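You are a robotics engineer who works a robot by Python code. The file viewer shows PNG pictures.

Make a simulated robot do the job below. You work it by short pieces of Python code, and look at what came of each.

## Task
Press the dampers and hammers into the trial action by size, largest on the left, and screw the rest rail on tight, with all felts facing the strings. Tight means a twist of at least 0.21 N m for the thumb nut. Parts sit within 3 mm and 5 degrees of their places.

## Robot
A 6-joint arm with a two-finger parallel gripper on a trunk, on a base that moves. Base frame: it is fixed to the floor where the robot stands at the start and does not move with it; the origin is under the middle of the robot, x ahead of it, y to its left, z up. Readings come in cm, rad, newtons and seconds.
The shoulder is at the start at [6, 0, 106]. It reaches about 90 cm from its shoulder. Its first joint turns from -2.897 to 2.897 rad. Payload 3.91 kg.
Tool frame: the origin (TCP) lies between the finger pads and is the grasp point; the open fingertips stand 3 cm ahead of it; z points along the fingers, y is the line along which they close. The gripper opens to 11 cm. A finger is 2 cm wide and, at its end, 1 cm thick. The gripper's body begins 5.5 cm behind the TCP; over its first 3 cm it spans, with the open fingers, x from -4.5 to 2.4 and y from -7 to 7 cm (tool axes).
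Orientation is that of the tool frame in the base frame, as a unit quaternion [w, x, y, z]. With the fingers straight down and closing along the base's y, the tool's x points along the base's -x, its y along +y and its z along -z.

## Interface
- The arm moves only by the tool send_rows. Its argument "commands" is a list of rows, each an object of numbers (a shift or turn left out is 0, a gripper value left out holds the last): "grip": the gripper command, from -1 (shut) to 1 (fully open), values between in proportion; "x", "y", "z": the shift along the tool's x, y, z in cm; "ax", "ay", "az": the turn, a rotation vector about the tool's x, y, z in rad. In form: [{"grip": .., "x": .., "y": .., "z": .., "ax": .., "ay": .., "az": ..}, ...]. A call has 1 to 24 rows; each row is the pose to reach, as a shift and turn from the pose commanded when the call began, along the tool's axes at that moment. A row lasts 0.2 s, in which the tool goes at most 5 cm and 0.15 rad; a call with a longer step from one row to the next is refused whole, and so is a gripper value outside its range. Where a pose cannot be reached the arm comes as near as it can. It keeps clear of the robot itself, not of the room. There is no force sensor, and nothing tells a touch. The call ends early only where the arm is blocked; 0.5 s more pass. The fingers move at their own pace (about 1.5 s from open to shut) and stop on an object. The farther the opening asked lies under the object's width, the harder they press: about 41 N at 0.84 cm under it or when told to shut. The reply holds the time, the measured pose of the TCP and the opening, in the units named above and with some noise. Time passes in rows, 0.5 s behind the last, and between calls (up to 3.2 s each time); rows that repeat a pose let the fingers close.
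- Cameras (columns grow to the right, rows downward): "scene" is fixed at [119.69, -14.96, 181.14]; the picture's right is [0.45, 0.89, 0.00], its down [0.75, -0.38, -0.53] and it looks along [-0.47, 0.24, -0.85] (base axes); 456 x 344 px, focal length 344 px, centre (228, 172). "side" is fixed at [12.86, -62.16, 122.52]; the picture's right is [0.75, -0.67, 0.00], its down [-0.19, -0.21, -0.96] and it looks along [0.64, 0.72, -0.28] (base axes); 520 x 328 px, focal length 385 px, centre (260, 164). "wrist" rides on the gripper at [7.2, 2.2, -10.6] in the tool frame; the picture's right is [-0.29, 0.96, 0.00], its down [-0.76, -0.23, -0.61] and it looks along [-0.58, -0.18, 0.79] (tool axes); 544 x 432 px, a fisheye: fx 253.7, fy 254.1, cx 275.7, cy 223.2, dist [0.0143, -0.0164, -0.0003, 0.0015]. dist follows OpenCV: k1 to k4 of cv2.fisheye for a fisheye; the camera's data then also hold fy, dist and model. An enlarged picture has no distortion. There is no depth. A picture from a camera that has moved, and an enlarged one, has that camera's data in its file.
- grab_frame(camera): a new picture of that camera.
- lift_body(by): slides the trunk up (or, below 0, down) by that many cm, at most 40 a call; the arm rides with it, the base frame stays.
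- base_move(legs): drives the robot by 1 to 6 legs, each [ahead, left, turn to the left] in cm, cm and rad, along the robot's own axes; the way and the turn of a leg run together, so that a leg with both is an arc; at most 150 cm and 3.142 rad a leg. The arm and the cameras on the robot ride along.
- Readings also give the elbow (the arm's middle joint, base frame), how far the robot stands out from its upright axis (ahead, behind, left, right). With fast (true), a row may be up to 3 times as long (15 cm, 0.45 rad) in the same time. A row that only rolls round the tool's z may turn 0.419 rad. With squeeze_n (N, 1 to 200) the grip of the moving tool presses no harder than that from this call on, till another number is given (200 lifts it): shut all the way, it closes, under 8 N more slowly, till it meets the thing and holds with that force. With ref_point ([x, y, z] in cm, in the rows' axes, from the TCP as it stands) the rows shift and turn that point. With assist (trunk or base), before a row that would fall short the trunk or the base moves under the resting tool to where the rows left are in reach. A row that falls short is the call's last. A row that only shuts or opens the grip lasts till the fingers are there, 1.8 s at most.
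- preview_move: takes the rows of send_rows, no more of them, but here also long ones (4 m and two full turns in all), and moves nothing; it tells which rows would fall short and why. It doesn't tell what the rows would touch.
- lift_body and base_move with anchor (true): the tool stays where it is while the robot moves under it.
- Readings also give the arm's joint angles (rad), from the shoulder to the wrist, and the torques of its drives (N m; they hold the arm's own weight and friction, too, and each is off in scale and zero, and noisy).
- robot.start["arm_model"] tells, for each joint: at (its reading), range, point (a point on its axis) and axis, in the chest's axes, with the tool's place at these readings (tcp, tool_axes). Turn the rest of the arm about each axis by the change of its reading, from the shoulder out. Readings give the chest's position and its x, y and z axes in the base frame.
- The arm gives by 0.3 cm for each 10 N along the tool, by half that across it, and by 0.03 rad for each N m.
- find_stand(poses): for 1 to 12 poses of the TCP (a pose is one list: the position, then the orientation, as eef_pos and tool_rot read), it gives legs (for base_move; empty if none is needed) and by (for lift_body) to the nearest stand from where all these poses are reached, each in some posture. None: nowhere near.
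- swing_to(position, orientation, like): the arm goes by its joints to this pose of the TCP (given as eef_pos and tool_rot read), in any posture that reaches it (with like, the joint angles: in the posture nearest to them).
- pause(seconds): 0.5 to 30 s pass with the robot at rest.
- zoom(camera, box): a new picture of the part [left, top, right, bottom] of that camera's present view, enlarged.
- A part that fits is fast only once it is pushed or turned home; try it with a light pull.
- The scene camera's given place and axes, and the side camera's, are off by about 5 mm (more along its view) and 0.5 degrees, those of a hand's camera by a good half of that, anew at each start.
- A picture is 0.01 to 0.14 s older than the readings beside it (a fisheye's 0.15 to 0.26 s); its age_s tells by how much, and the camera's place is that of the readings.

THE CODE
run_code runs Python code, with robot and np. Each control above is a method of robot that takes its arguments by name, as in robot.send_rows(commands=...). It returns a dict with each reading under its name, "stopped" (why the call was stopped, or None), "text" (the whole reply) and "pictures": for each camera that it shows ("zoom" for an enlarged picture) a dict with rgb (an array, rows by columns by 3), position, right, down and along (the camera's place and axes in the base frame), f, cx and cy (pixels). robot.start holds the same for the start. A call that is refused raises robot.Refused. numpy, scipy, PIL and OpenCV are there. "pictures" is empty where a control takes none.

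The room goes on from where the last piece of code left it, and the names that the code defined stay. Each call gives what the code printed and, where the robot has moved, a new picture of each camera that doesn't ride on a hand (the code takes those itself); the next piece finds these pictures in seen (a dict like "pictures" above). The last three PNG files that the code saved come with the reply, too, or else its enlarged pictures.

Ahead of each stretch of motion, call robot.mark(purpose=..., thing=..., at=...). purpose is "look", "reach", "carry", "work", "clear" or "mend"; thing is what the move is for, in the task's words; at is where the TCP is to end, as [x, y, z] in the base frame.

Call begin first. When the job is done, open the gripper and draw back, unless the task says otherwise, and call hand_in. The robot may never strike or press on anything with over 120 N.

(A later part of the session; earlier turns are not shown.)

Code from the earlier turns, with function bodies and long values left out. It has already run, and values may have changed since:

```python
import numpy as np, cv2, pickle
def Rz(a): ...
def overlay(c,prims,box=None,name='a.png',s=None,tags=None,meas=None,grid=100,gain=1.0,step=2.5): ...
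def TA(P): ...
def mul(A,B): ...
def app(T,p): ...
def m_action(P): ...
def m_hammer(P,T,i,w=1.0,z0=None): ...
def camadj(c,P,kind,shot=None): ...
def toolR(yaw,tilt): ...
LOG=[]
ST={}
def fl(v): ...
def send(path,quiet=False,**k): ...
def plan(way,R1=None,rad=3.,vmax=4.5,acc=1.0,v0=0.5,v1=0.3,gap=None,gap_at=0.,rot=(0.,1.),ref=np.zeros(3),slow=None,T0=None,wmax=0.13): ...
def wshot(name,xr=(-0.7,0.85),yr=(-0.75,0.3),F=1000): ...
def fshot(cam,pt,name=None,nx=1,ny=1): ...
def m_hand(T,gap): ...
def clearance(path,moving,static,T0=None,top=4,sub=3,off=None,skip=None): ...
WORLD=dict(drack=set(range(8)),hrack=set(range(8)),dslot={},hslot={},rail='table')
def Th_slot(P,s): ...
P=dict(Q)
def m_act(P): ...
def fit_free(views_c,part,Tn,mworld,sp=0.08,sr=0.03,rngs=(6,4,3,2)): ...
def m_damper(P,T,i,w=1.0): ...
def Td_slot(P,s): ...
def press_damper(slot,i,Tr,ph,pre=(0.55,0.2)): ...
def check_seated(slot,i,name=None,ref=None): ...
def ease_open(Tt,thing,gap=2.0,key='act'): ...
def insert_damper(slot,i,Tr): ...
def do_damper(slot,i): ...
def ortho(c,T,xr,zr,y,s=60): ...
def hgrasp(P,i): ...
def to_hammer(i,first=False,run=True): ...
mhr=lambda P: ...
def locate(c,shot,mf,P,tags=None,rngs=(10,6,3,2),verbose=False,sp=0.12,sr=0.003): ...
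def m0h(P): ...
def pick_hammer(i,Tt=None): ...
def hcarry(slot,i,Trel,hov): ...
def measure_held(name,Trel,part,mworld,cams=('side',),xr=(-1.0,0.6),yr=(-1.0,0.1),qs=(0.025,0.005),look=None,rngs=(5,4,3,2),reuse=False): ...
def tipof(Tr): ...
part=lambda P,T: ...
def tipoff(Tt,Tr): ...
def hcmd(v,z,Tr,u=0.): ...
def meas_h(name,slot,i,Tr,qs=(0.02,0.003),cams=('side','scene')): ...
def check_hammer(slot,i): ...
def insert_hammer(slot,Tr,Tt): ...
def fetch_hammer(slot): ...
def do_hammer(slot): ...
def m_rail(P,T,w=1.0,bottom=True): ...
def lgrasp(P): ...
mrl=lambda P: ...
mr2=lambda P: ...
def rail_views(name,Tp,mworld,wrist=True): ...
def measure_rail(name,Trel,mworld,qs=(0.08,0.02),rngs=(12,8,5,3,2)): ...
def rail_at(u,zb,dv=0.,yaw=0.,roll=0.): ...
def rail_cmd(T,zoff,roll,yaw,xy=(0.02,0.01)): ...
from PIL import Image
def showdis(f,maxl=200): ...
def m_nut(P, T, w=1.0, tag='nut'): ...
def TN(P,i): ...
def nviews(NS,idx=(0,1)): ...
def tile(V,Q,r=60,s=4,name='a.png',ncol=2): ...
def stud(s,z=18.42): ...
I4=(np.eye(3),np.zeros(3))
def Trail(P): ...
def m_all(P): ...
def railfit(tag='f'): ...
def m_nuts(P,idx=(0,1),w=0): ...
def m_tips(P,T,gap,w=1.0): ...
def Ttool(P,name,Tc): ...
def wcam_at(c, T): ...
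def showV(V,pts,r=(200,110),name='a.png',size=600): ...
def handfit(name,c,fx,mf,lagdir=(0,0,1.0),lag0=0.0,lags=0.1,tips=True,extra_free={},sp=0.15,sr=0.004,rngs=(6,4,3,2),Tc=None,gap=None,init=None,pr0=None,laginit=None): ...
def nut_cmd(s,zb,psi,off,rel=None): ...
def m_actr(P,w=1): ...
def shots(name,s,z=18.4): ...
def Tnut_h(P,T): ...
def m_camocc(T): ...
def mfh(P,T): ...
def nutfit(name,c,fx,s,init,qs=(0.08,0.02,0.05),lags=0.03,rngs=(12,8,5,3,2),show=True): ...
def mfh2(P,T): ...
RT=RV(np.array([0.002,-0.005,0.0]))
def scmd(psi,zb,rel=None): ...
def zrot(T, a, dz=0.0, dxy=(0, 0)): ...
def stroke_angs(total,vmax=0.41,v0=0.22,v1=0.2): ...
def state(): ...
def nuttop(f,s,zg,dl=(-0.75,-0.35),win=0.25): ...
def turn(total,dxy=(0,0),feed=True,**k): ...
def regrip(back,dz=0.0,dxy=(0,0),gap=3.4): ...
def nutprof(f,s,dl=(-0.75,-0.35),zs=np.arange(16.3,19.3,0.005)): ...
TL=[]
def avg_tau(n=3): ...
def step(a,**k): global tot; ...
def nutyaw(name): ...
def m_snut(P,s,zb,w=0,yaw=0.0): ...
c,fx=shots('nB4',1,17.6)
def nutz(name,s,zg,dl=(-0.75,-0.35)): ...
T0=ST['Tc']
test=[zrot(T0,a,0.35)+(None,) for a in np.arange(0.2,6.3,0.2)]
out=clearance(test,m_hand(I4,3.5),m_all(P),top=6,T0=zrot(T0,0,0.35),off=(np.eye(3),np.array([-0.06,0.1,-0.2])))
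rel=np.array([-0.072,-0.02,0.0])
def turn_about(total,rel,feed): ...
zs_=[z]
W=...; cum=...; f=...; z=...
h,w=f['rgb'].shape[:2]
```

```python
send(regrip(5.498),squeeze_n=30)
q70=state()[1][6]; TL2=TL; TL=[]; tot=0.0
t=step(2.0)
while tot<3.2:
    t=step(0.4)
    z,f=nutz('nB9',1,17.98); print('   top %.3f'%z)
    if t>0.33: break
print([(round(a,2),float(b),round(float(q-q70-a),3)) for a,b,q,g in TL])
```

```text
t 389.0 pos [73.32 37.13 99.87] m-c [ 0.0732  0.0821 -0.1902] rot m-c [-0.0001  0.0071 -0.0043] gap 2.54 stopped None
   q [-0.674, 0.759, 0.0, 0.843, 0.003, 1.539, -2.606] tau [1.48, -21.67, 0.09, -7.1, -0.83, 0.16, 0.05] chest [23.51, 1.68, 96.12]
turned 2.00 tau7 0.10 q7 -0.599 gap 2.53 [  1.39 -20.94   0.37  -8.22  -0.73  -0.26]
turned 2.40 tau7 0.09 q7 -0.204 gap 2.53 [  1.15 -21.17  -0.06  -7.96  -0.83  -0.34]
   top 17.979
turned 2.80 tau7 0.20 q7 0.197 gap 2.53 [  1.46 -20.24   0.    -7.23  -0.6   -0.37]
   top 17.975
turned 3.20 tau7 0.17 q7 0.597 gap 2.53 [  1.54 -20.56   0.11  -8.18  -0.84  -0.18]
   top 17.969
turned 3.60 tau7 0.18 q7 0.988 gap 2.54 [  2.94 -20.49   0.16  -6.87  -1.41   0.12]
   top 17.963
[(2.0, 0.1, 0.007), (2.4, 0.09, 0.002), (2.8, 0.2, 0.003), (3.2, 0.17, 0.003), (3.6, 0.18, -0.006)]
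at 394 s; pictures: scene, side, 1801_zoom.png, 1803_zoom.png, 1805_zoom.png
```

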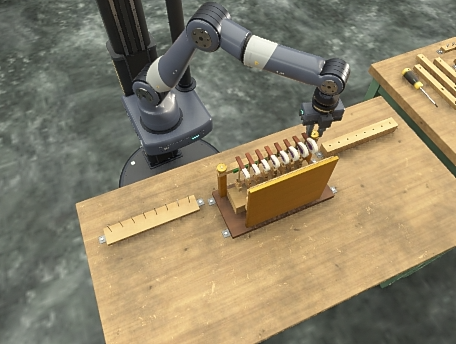

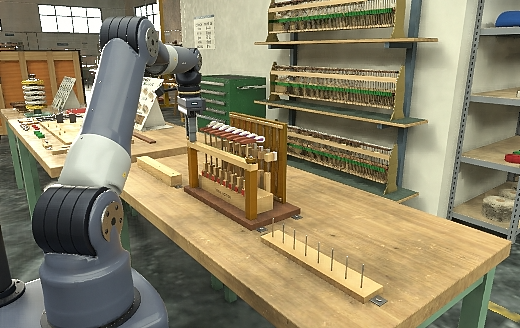

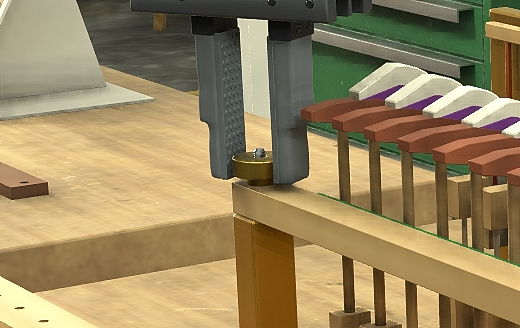

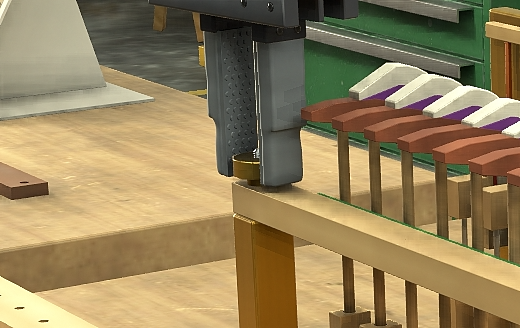

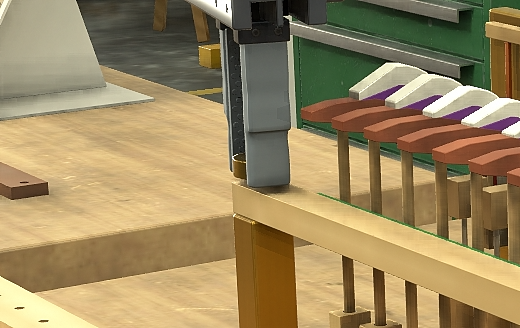

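```python
L=[l for l in LOG if 't' in l and l['t']>329]
for a,b in zip(L[:-1],L[1:]): print(b['t'],round(b['t']-a['t'],2),b['joint angles'][6],b['joint torques'][6],b['finger_gap'],b['tool_rot'])
for i in range(4):
    r=robot.zoom(camera='wrist',box=[200,150,350,270]); print(r['text'][:300].replace('\n',' | '), {k:v for k,v in r['pictures']['zoom'].items() if k not in('rgb','position','right','down','along')}, r.get('taken'))
r=robot.grab_frame(camera='side'); print(r['text'],r['taken'],{k:v for k,v in r['pictures']['side'].items() if k not in('rgb','position','right','down','along')})
Image.fromarray(np.zeros((8,8,3),np.uint8)).save('a.png')
```

```text
332.0 1.4 -1.475 0.02 2.7 [-0.001, 0.718, -0.696, 0.0]
333.1 1.1 -1.075 -0.06 2.53 [-0.002, -0.566, 0.825, 0.001]
333.9 0.8 -0.677 0.15 2.53 [-0.003, -0.391, 0.92, 0.0]
334.4 0.5 -0.677 0.04 2.53 [-0.003, -0.391, 0.92, 0.0]
334.9 0.5 -0.677 0.02 2.53 [-0.003, -0.391, 0.92, 0.0]
335.6 0.7 -0.532 0.18 2.53 [0.001, -0.323, 0.947, 0.001]
336.1 0.5 -0.531 0.1 2.53 [0.001, -0.323, 0.947, 0.001]
336.6 0.5 -0.531 0.09 2.53 [0.001, -0.323, 0.947, 0.001]
337.3 0.7 -0.332 0.21 2.53 [0.0, -0.226, 0.974, 0.001]
337.8 0.5 -0.33 -0.01 2.53 [-0.001, -0.226, 0.974, 0.002]
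338.5 0.7 -0.037 0.23 2.53 [-0.002, -0.082, 0.997, 0.001]
339.2 0.7 0.215 0.23 2.53 [0.0, 0.043, 0.999, 0.001]
340.1 0.9 0.565 0.28 2.53 [-0.001, 0.217, 0.976, 0.001]
340.8 0.7 0.915 0.24 2.53 [-0.001, 0.383, 0.924, 0.003]
345.8 5.0 -0.948 0.06 4.29 [-0.001, -0.343, 0.939, -0.001]
348.0 2.2 -0.951 0.06 2.69 [-0.002, -0.342, 0.94, 0.0]
353.1 5.1 -2.815 -0.01 2.69 [-0.001, 0.984, 0.178, 0.001]
354.3 1.2 -2.819 0.04 2.69 [-0.002, 0.984, 0.178, 0.002]
355.7 1.4 -2.819 0.03 2.69 [-0.001, 0.984, 0.177, 0.001]
359.1 3.4 2.861 0.07 2.67 [0.001, 0.887, 0.463, 0.0]
364.2 5.1 -2.897 -0.01 2.52 [0.001, 0.976, 0.218, -0.002]
367.8 3.6 2.866 0.08 2.54 [-0.001, 0.888, 0.459, 0.0]
372.6 4.8 -2.632 0.02 2.54 [0.0, 0.996, 0.085, 0.002]
376.1 3.5 2.887 0.1 2.54 [-0.001, 0.893, 0.451, 0.0]
381.1 5.0 -2.616 -0.05 2.54 [0.0, 0.997, 0.076, 0.001]
384.5 3.4 2.885 0.03 2.54 [-0.001, 0.893, 0.451, 0.002]
389.0 4.5 -2.606 0.05 2.54 [-0.001, 0.998, 0.07, -0.001]
390.7 1.7 -0.599 0.1 2.53 [0.002, -0.597, 0.802, 0.0]
391.4 0.7 -0.204 0.09 2.53 [0.001, -0.428, 0.904, 0.001]
392.2 0.8 0.197 0.2 2.53 [0.001, -0.239, 0.971, 0.001]
392.9 0.7 0.597 0.17 2.53 [-0.001, -0.042, 0.999, 0.0]
393.6 0.7 0.988 0.18 2.54 [0.0, 0.153, 0.988, 0.001]
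3.43 times; it has an f, cx and cy of its own {'f': 869.2, 'cx': 274.5, 'cy': 321.1, 'age_s': 0.182} None
3.43 times; it has an f, cx and cy of its own {'f': 869.2, 'cx': 274.5, 'cy': 321.1, 'age_s': 0.182} None
3.43 times; it has an f, cx and cy of its own {'f': 869.2, 'cx': 274.5, 'cy': 321.1, 'age_s': 0.182} None
3.43 times; it has an f, cx and cy of its own {'f': 869.2, 'cx': 274.5, 'cy': 321.1, 'age_s': 0.182} None
taken  {'f': 384.7, 'cx': 260.0, 'cy': 164.0, 'age_s': 0.039}
at 394 s; pictures: a.png
```

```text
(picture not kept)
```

```python
for i in range(4):
    t=step(0.4)
    last=[x[1] for x in TL[-2:]]
    if np.mean(last)>0.31 or t>0.38: break
print([(round(22.47+a,2),float(b),round(float(q-q70-a),3)) for a,b,q,g in TL])
z,f=nutz('nB10',1,17.95); print('top %.3f'%z)
c=nutyaw('nB10w')
Image.fromarray(c['rgb']).save('a.png')
```

```text
turned 4.00 tau7 0.27 q7 1.391 gap 2.54 [  2.72 -19.97   0.07  -7.26  -1.59   0.14]
turned 4.40 tau7 0.29 q7 1.787 gap 2.54 [  3.35 -20.62   0.09  -6.2   -1.49   0.49]
turned 4.80 tau7 0.37 q7 2.185 gap 2.51 [  2.41 -19.84   0.3   -5.82  -1.16   1.06]
[(24.47, 0.1, 0.007), (24.87, 0.09, 0.002), (25.27, 0.2, 0.003), (25.67, 0.17, 0.003), (26.07, 0.18, -0.006), (26.47, 0.27, -0.003), (26.87, 0.29, -0.007), (27.27, 0.37, -0.009)]
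top 17.970
at 396 s; pictures: scene, side, a.png
```

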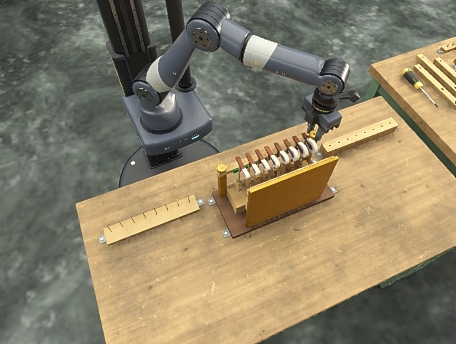

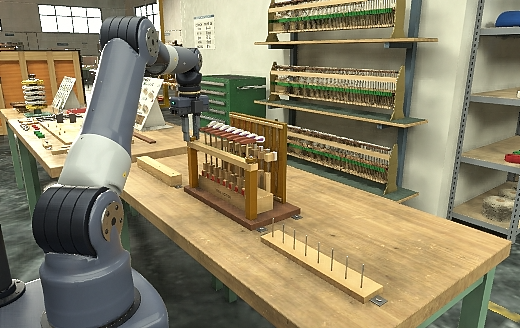

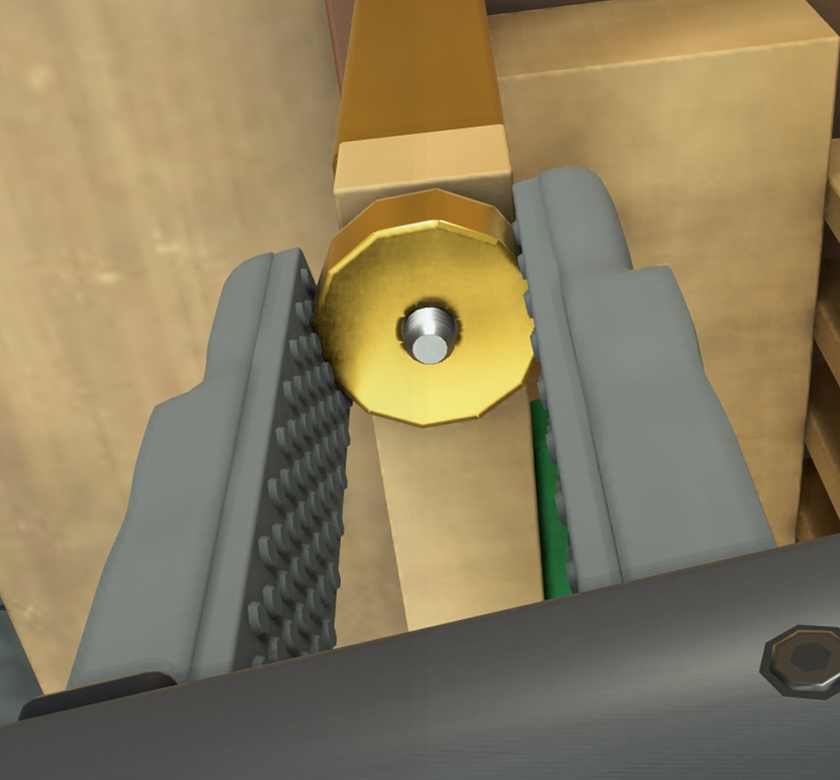

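```python
T0=ST['Tc']; p0=T0[1]; print(T0)
pR=np.array([71.28,7.06,99.97]); RR=RT@toolR(-0.795+0.0,0)
path=plan([p0+np.array([0,0,10.0]),pR+np.array([0,0,10.0]),pR],R1=RR,rad=4.5,vmax=4.5,acc=1.0,v0=0.6,v1=0.35,rot=(0.2,0.8),wmax=0.14)
path=[(T0[0],T0[1],3.5)]+path+[(RR,pR,0.0)]
print(len(path))
stat=m_all(P)+m_snut(P,-1,16.59)+m_snut(P,1,16.59)
clearance(path[:8],m_hand(I4,3.6),stat,top=6,off=(np.eye(3),np.array([-0.05,0.08,-0.22])))
clearance(path[8:],m_hand(I4,3.6),stat,top=6,T0=path[7][:2],off=(np.eye(3),np.array([-0.06,-0.08,-0.18])))
for R,p,g in path: print(p,round(float(np.arctan2(-R[1,0],-R[0,0])),3),g)
```

```text
(array([[-0.0568,  0.9984,  0.005 ],
       [ 0.9984,  0.0568,  0.002 ],
       [ 0.0017,  0.0051, -1.    ]]), array([73.2472, 37.0481, 99.9838]))
20
clear: fing/snut1 0.41@1, fing/rail 0.52@0, fing/snut1c 0.98@0, fing/stud 1.45@0, fing2/stud 1.46@0, fing2/snut1 1.52@0
clear: fing/snut-1 0.36@9, fing/rail 0.54@10, fing2/h4wood 0.67@10, fing/railfelt 0.76@10, fing/h4wood 0.91@8, fing/snut-1c 0.96@10
[73.2472 37.0481 99.9838] -1.514 3.5
[ 73.2472  37.0481 101.0179] -1.514 None
[ 73.2472  37.0481 102.9699] -1.514 None
[ 73.2468  37.0427 105.7898] -1.514 None
[ 73.2087  36.4622 108.1466] -1.514 None
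[ 73.115   35.0327 109.4921] -1.512 None
[ 72.9535  32.5722 109.9816] -1.484 None
[ 72.7277  29.1295 109.9801] -1.404 None
[ 72.4697  25.1965 109.9783] -1.274 None
[ 72.2383  21.6684 109.9767] -1.14 None
[ 72.0034  18.0871 109.9751] -1.006 None
[ 71.7441  14.1356 109.9732] -0.882 None
[ 71.5317  10.8964 109.9456] -0.815 None
[ 71.3863   8.6799 109.2525] -0.796 None
[ 71.305    7.4404 107.7079] -0.795 None
[ 71.28     7.06   105.1077] -0.795 None
[ 71.28    7.06  102.477] -0.795 None
[ 71.28     7.06   100.7645] -0.795 None
[71.28  7.06 99.97] -0.795 None
[71.28  7.06 99.97] -0.795 0.0
at 396 s; pictures: none, as the robot has not moved
```

```python
robot.mark(purpose='reach',thing='thumb nut',at=fl(pR))
send(path[:-1])
c=nutyaw('nC0w'); f=fshot('side',stud(-1,18),'nC0s'); h,w=f['rgb'].shape[:2]
Image.fromarray(np.hstack([c['rgb'][100:600,150:700],np.array(Image.fromarray(f['rgb']).crop((w//2-110,h//2-110,w//2+110,h//2+90)).resize((550,500),Image.LANCZOS))])).save('a.png')
```

```text
t 400.3 pos [ 71.32   6.99 100.01] m-c [ 0.04 -0.07  0.04] rot m-c [-0.0065  0.0047  0.0002] gap 3.5 stopped None
   q [-0.122, 0.361, 0.0, 1.443, -0.003, 1.333, 0.923] tau [-0.7, -14.01, -0.16, -7.29, -0.11, 0.12, 0.09] chest [23.41, 1.56, 96.09]
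at 400 s; pictures: scene, side, a.png
```

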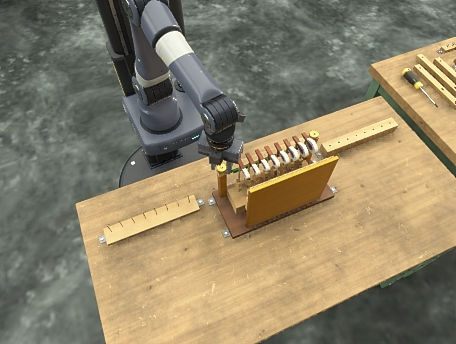

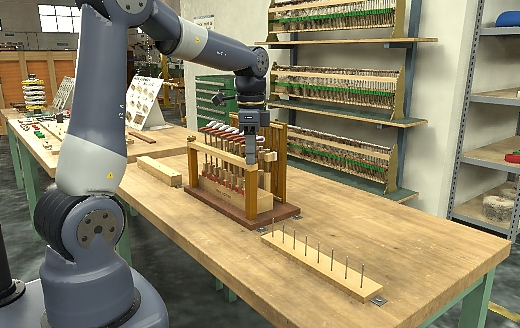

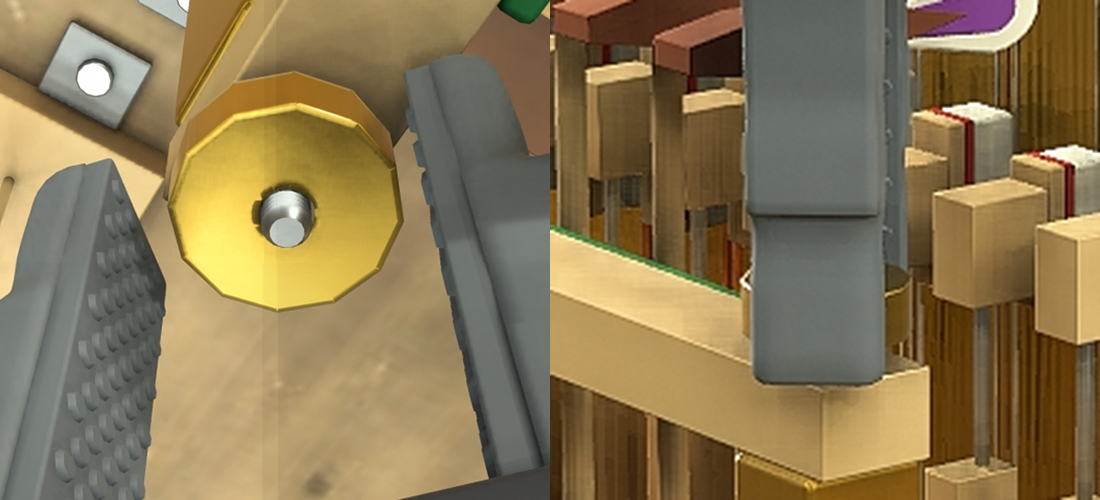

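```python
robot.mark(purpose='work',thing='thumb nut',at=fl(pR))
TLleft=TL; TL=[]; tot=0.0
T0=ST['Tc']; q70=state()[1][6]
send([(T0[0],T0[1],0.0)]+[zrot(T0,a)+(None,) for a in (0.19,0.35)],squeeze_n=30); tot=0.35
tq,q=state(); TL.append((tot,tq[6],q[6],ST['gap']))
for i in range(2):
    if np.mean([x[1] for x in TL[-2:]])>0.32 and len(TL)>1: break
    if TL[-1][1]>0.42: break
    step(0.3)
print([(round(26.59+a,2),float(b),round(float(q-q70-a),3)) for a,b,q,g in TL])
c=nutyaw('nC1w'); Image.fromarray(c['rgb'][100:600,150:700]).save('a.png')
```

```text
t 401.8 pos [71.4   6.89 99.95] m-c [ 0.12 -0.17 -0.02] rot m-c [-0.0075  0.0038  0.0017] gap 2.51 stopped None
   q [-0.126, 0.363, 0.0, 1.442, -0.005, 1.333, 1.274] tau [-1.73, -13.18, 0.25, -6.14, 0.49, 0.35, 0.29] chest [23.42, 1.53, 96.09]
turned 0.65 tau7 0.38 q7 1.569 gap 2.51 [ -1.75 -14.25   0.    -6.99   0.53   0.38]
[(26.94, 0.29, 0.001), (27.24, 0.38, -0.004)]
at 402 s; pictures: scene, side, a.png
```

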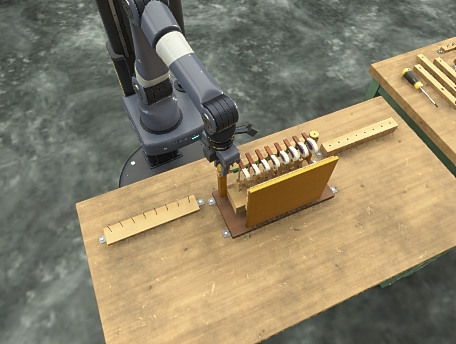

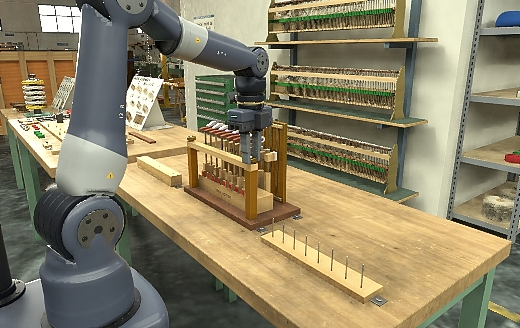

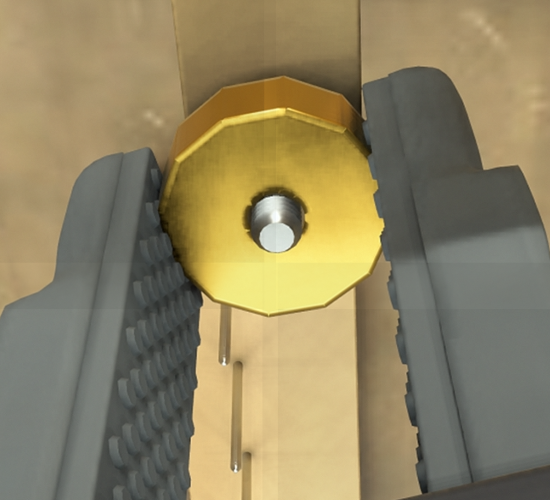

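```python
T0=ST['Tc']; p0=T0[1]
pe=np.array([61.0,-6.0,114.0])
path=plan([p0+np.array([0,0,10.0]),pe],R1=RT@toolR(-0.9,0),rad=5,vmax=4.0,acc=1.0,v0=0.6,v1=0.5,gap=11.0,gap_at=13.0,rot=(0.3,1.0),wmax=0.13)
path=[(T0[0],T0[1],3.5)]+path
stat=m_all(P)+m_snut(P,-1,16.59)+m_snut(P,1,16.59)
k=[i for i,x in enumerate(path) if x[2] is not None and x[2]>10][0]
o1=clearance(path[:k],m_hand(I4,3.6),stat,top=5,off=(np.eye(3),np.array([-0.06,0.0,-0.18])))
o2=clearance(path[k:],m_hand(I4,11),stat,top=5,T0=path[k-1][:2])
for R,p,g in path: print(p,g)
if o1[0][1][0]>0.25 and (not o2 or o2[0][1][0]>1.5):
    robot.mark(purpose='clear',thing='thumb nut',at=fl(pe))
    send(path,squeeze_n=200)
```

```text
clear: fing/snut-1 0.38@0, fing/rail 0.54@0, fing/snut-1c 0.99@0, fing/railfelt 1.27@0, fing/stud 1.46@0
clear: 
[71.28    7.06   99.9652] 3.5
[ 71.28     7.06   101.0153] None
[ 71.28     7.06   103.0033] None
[ 71.2508   7.0229 105.9114] None
[ 70.7401   6.374  108.5175] None
[ 69.6305   4.9644 110.2765] None
[ 67.8675   2.7247 111.3046] 11.0
[ 66.1659   0.5629 111.9724] 11.0
[ 64.4088  -1.6694 112.6621] 11.0
[ 62.7096  -3.828  113.329 ] 11.0
[ 61.573   -5.2721 113.7751] 11.0
[ 61.  -6. 114.] 11.0
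t 406.1 pos [ 61.14  -5.96 113.83] m-c [ 0.14  0.04 -0.17] rot m-c [ 0.0007  0.0015 -0.0022] gap 11.01 stopped None
   q [0.244, 0.049, 0.0, 1.379, 0.003, 1.712, 0.665] tau [-0.68, -7.72, 0.25, -7.71, -0.12, 0.05, 0.07] chest [23.38, 1.54, 96.09]
at 406 s; pictures: scene, side
```

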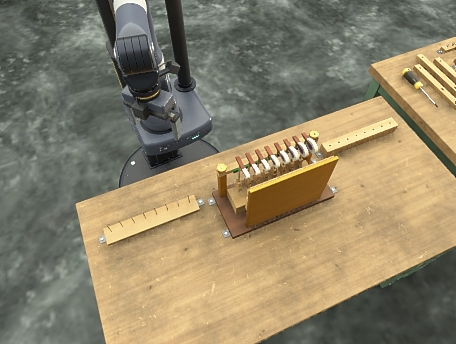

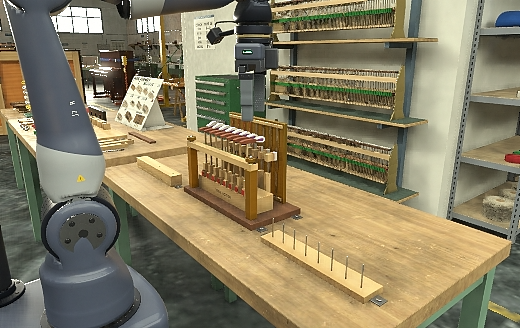

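```python
ctr=app(TA(P),(2,0,15))
fs=fshot('side',ctr,'finS',2,2); fc=fshot('scene',app(TA(P),(3,0,18)),'finC',2,2)
mod=lambda P:m_actr(P)+m_snut(P,1,16.6,w=0)+m_snut(P,-1,16.6,w=0)
A=overlay(camadj(fs,P,'sd'),mod(P),None,None,s=1.5,step=6); A.save('a.png')
B=overlay(camadj(fc,P,'sc'),mod(P),None,None,s=1.6,step=6); B.save('b.png')
Image.fromarray(fs['rgb']).resize((int(fs['rgb'].shape[1]*1.5),int(fs['rgb'].shape[0]*1.5)),Image.LANCZOS).save('c.png')
showdis(fit_free); showdis(m_act)
```

```text
fit_free : M0 =f0 CK =k 0.0 P 'z' k + addshot P f0 M0 'z' sp, sr () Tn mworld part T3 <code object <lambda> at 0x7f1f95041790, file "code49", line 8> =mf views_c cf L0 =cf, cf mf None T3 =V =cf efit V P f0, rngs 4 False ('rngs', 'step', 'verbose') () =Q, sd =M print '   ' np array|self f0 k L0 =k, Q k [] =k () 'sd' np array|self f0 k L0 =k, sd k [] =k () round|self 3 () M m L0 =m len m 0 [] () =m () Q, V T2 RET =cf =k =k =m

   inner <lambda> : mworld P () x L0 =x dict x 0 ('w',) () =x part P mul Tn Tof P 'z' () () () + =x
m_act : m_action P () =o WORLD 'dslot' [] items|self () =s, i o m_damper P Td_slot P, s () i 0 ('w',) () += =o WORLD 'hslot' [] items|self () =s, i o m_hammer P Th_slot P, s () i 0 ('w',) () += =o o RET
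at 406 s; pictures: a.png, b.png, c.png
```

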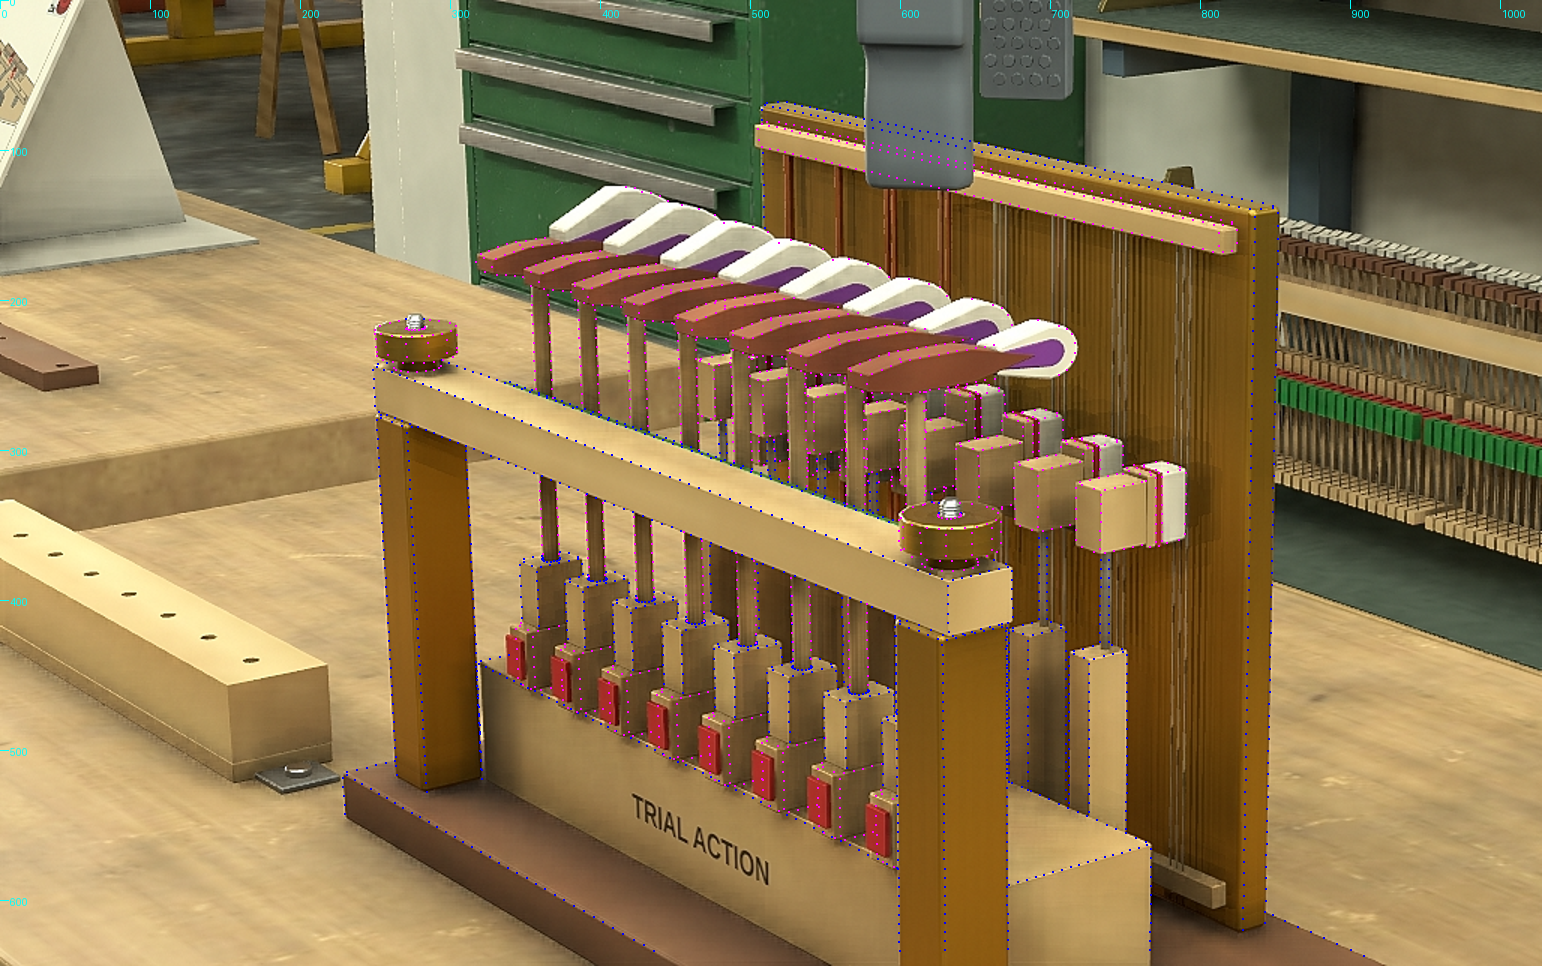

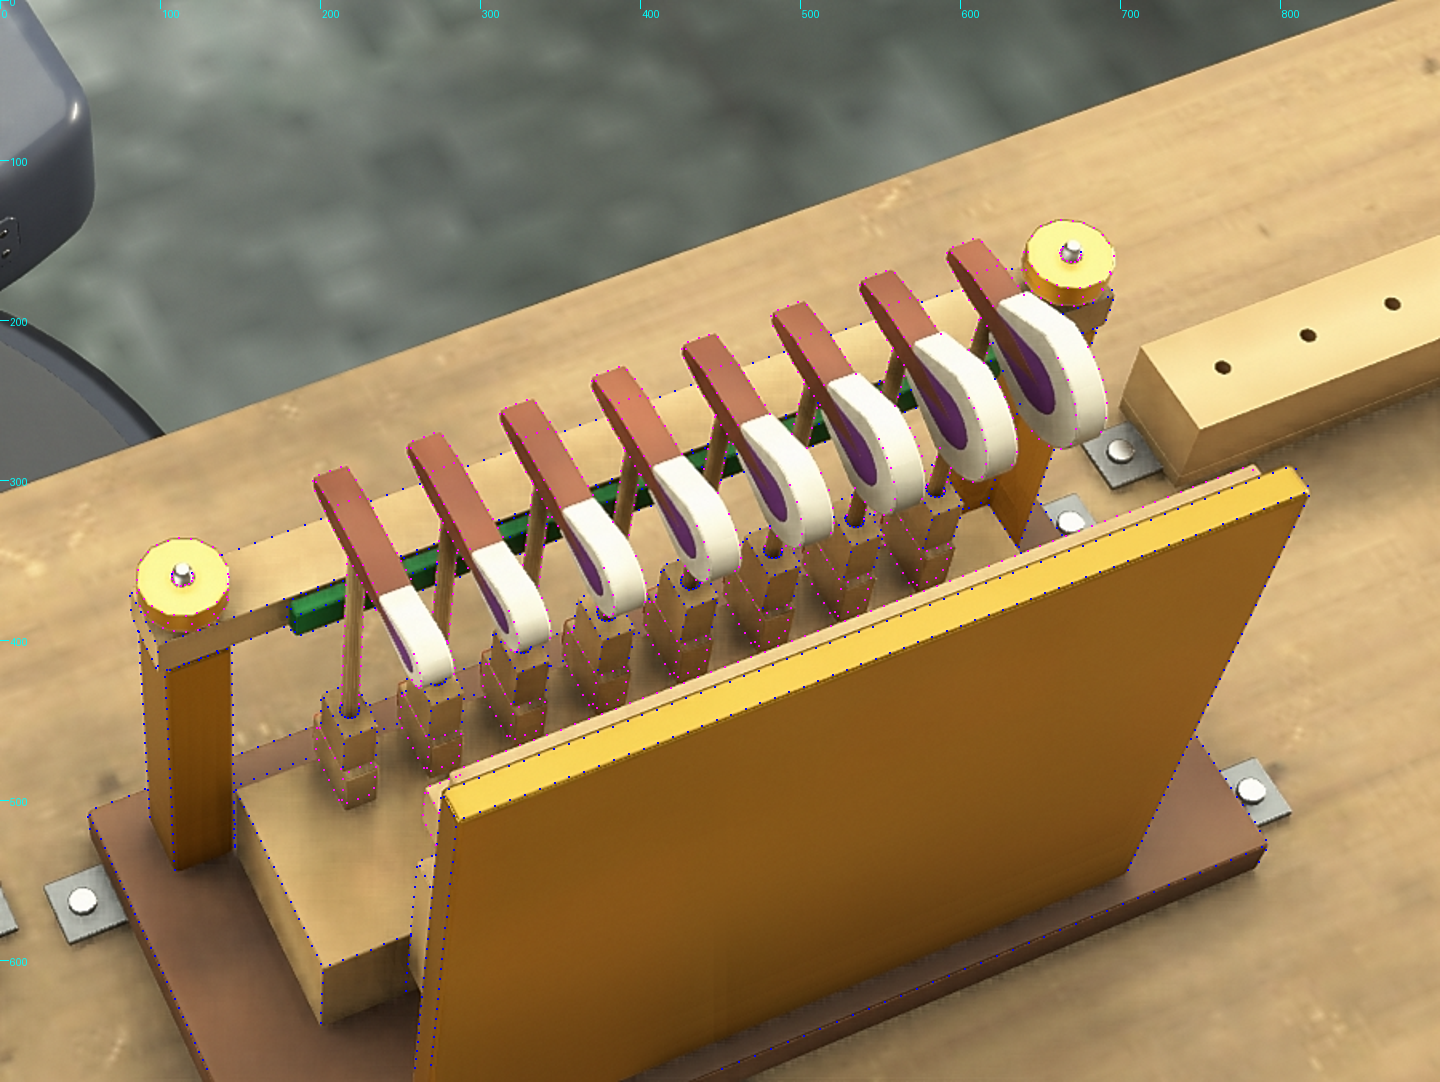

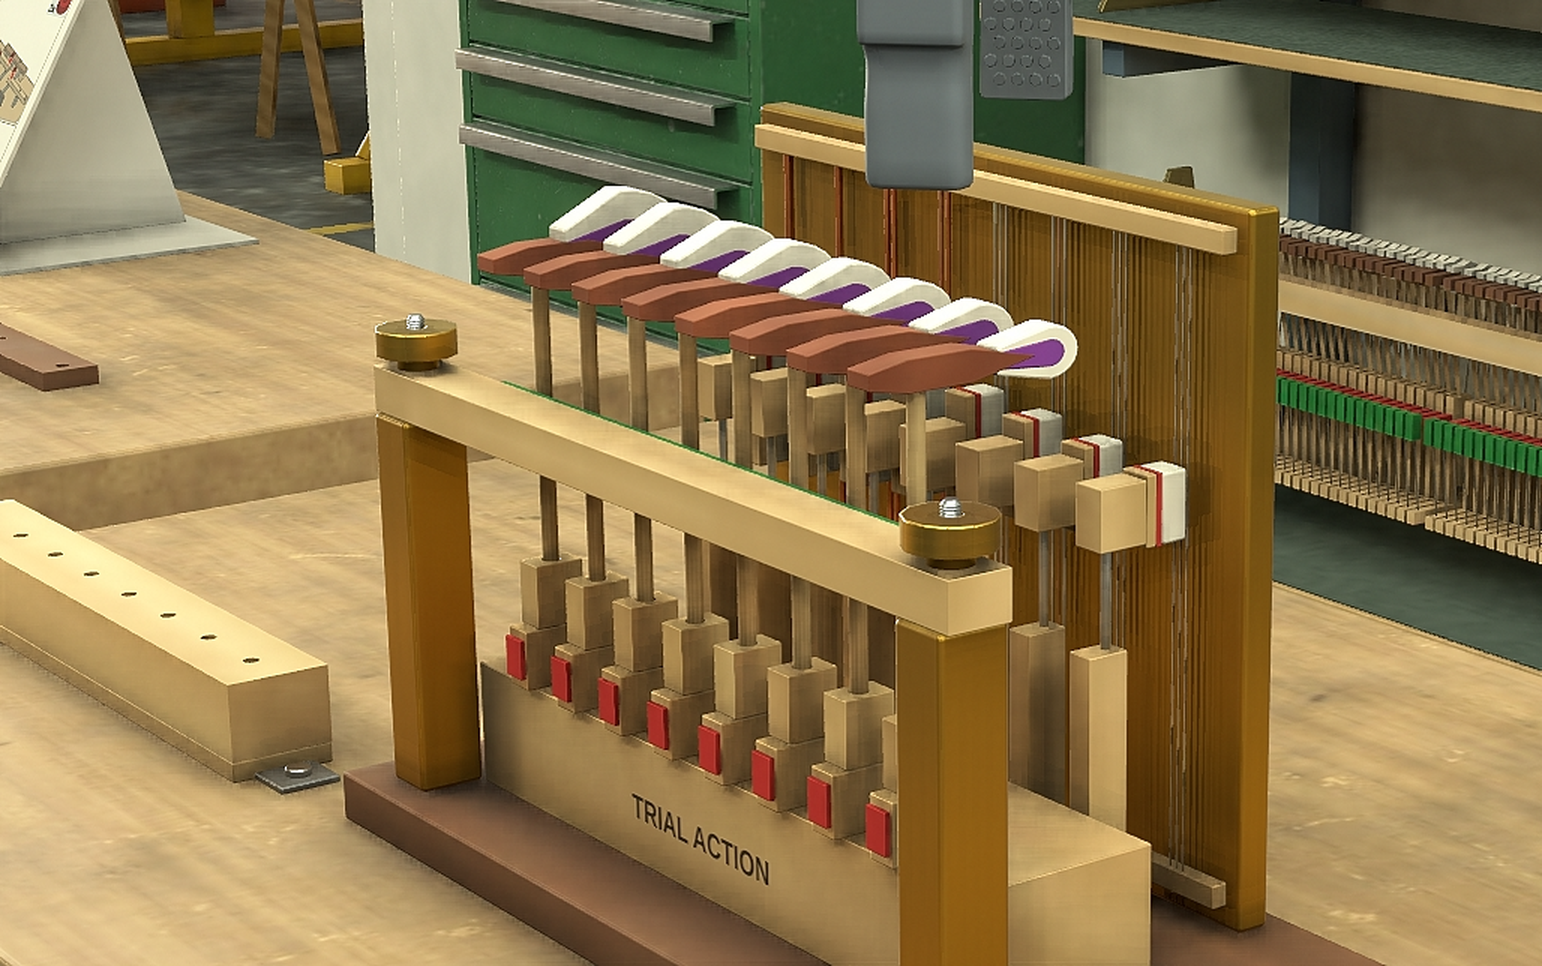

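```python
vc=[lambda P:camadj(fs,P,'sd'),lambda P:camadj(fc,P,'sc')]
def others(kind,s0):
    def mw(P):
        o=m_action(P)+m_rail(P,mul(Trail(P),(np.eye(3),np.array([P['rlx'],P['rly'],P['rlz']]))))+m_snut(P,1,16.6)+m_snut(P,-1,16.6)
        for s,i in WORLD['dslot'].items():
            if (kind,s0)!=('d',s): o+=m_damper(P,Td_slot(P,s),i,w=0)
        for s,i in WORLD['hslot'].items():
            if (kind,s0)!=('h',s): o+=m_hammer(P,Th_slot(P,s),i,w=0)
        return o
    return mw
for s,i in WORLD['hslot'].items():
    print('hammer slot',s,end=''); fit_free(vc,(lambda i:lambda P,T:m_hammer(P,T,i))(i),Th_slot(P,s),others('h',s))
for s,i in WORLD['dslot'].items():
    print('damper slot',s,end=''); fit_free(vc[:1],(lambda i:lambda P,T:m_damper(P,T,i))(i),Td_slot(P,s),others('d',s),sp=0.05,sr=0.02,rngs=(4,3,2))
railfit('g')
print('nut tops',nutz('fL',1,17.97)[0],nutz('fR',-1,17.98)[0])
cw=wshot('finW',(-1.0,1.0),(-0.9,0.4),700); Image.fromarray(cw['rgb']).save('a.png')
```

```text
hammer slot 0    [ 0.0345  0.0014 -0.0055 -0.0001  0.0032 -0.0008] sd [0.009 0.006 0.006 0.002 0.002 0.003] [91, 70]
hammer slot 1    [ 0.0317  0.0019 -0.0059 -0.0003  0.0028 -0.0001] sd [0.009 0.006 0.006 0.002 0.002 0.004] [94, 68]
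hammer slot 2    [ 0.0394  0.0018 -0.0068 -0.0008  0.0036 -0.0068] sd [0.01  0.006 0.006 0.002 0.002 0.004] [98, 67]
hammer slot 3    [ 0.035   0.0009 -0.0075 -0.0004  0.0022 -0.0029] sd [0.01  0.005 0.005 0.002 0.002 0.003] [105, 73]
hammer slot 4    [ 0.0415 -0.0015 -0.0043 -0.0026  0.0063  0.0038] sd [0.01  0.005 0.006 0.002 0.002 0.003] [108, 77]
hammer slot 5    [ 0.0294 -0.0013 -0.0073 -0.0018  0.0054 -0.0003] sd [0.01  0.005 0.006 0.002 0.002 0.003] [110, 81]
hammer slot 6    [ 0.0225 -0.0011 -0.0081 -0.0029  0.0027 -0.0017] sd [0.01  0.005 0.005 0.002 0.002 0.003] [113, 89]
hammer slot 7    [ 0.0363 -0.0019 -0.0094  0.001   0.0086 -0.0028] sd [0.01  0.005 0.005 0.002 0.003 0.004] [95, 100]
damper slot 0    [ 0.0012 -0.0027  0.002   0.0048 -0.0098 -0.0056] sd [0.028 0.041 0.014 0.011 0.009 0.012] [37]
damper slot 1    [-0.0088  0.004   0.002   0.0053 -0.001  -0.0091] sd [0.029 0.041 0.014 0.01  0.008 0.012] [34]
damper slot 2    [-0.0095  0.0062  0.0005  0.0038 -0.0049 -0.0021] sd [0.029 0.041 0.014 0.011 0.009 0.011] [38]
damper slot 3    [-0.0059  0.0024 -0.003   0.0011  0.0028  0.0116] sd [0.029 0.04  0.015 0.011 0.009 0.01 ] [39]
damper slot 4    [-0.0005  0.0035 -0.0075  0.0068 -0.0044  0.0084] sd [0.03  0.04  0.014 0.009 0.008 0.014] [60]
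damper slot 5    [-0.0126  0.0081  0.0018  0.0122  0.002   0.0078] sd [0.03  0.039 0.014 0.009 0.007 0.01 ] [65]
damper slot 6    [-0.0089  0.0083 -0.0005  0.0132 -0.0031  0.0021] sd [0.031 0.038 0.014 0.009 0.006 0.01 ] [64]
damper slot 7    [-0.0067  0.0038 -0.0043  0.0181 -0.0023  0.0084] sd [0.031 0.037 0.014 0.009 0.006 0.007] [82]
{'rlx': 0.0515, 'rly': -0.0247, 'rlz': 0.1254, 'rla': -0.0026, 'rlb': -0.0057, 'rlc': -0.0008}
nut tops 17.96745651098135 17.98352896772268
at 406 s; pictures: a.png
```

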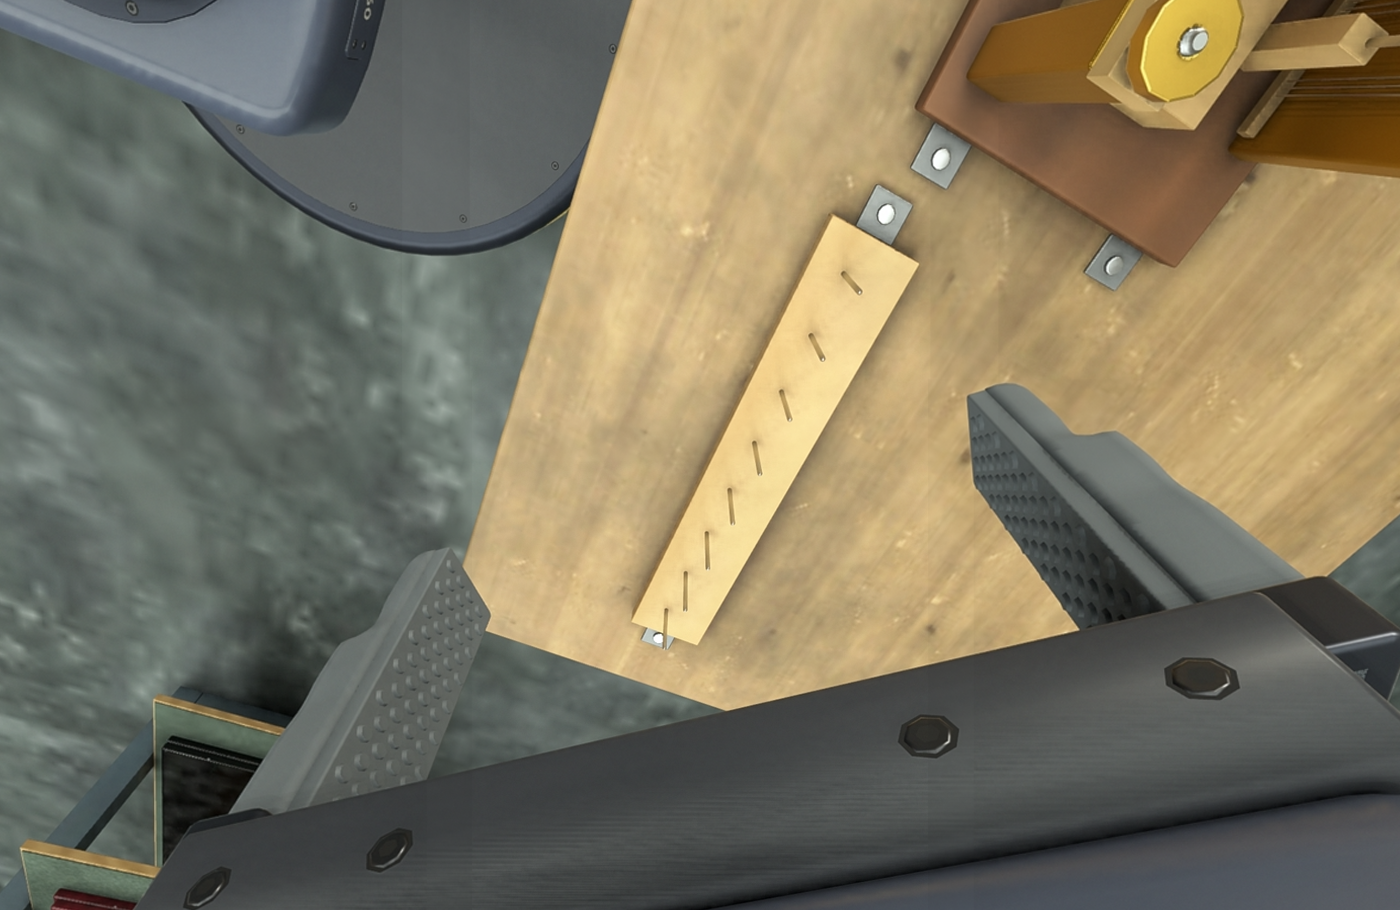

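Request:
hand_in()

```text
Handed in.
```

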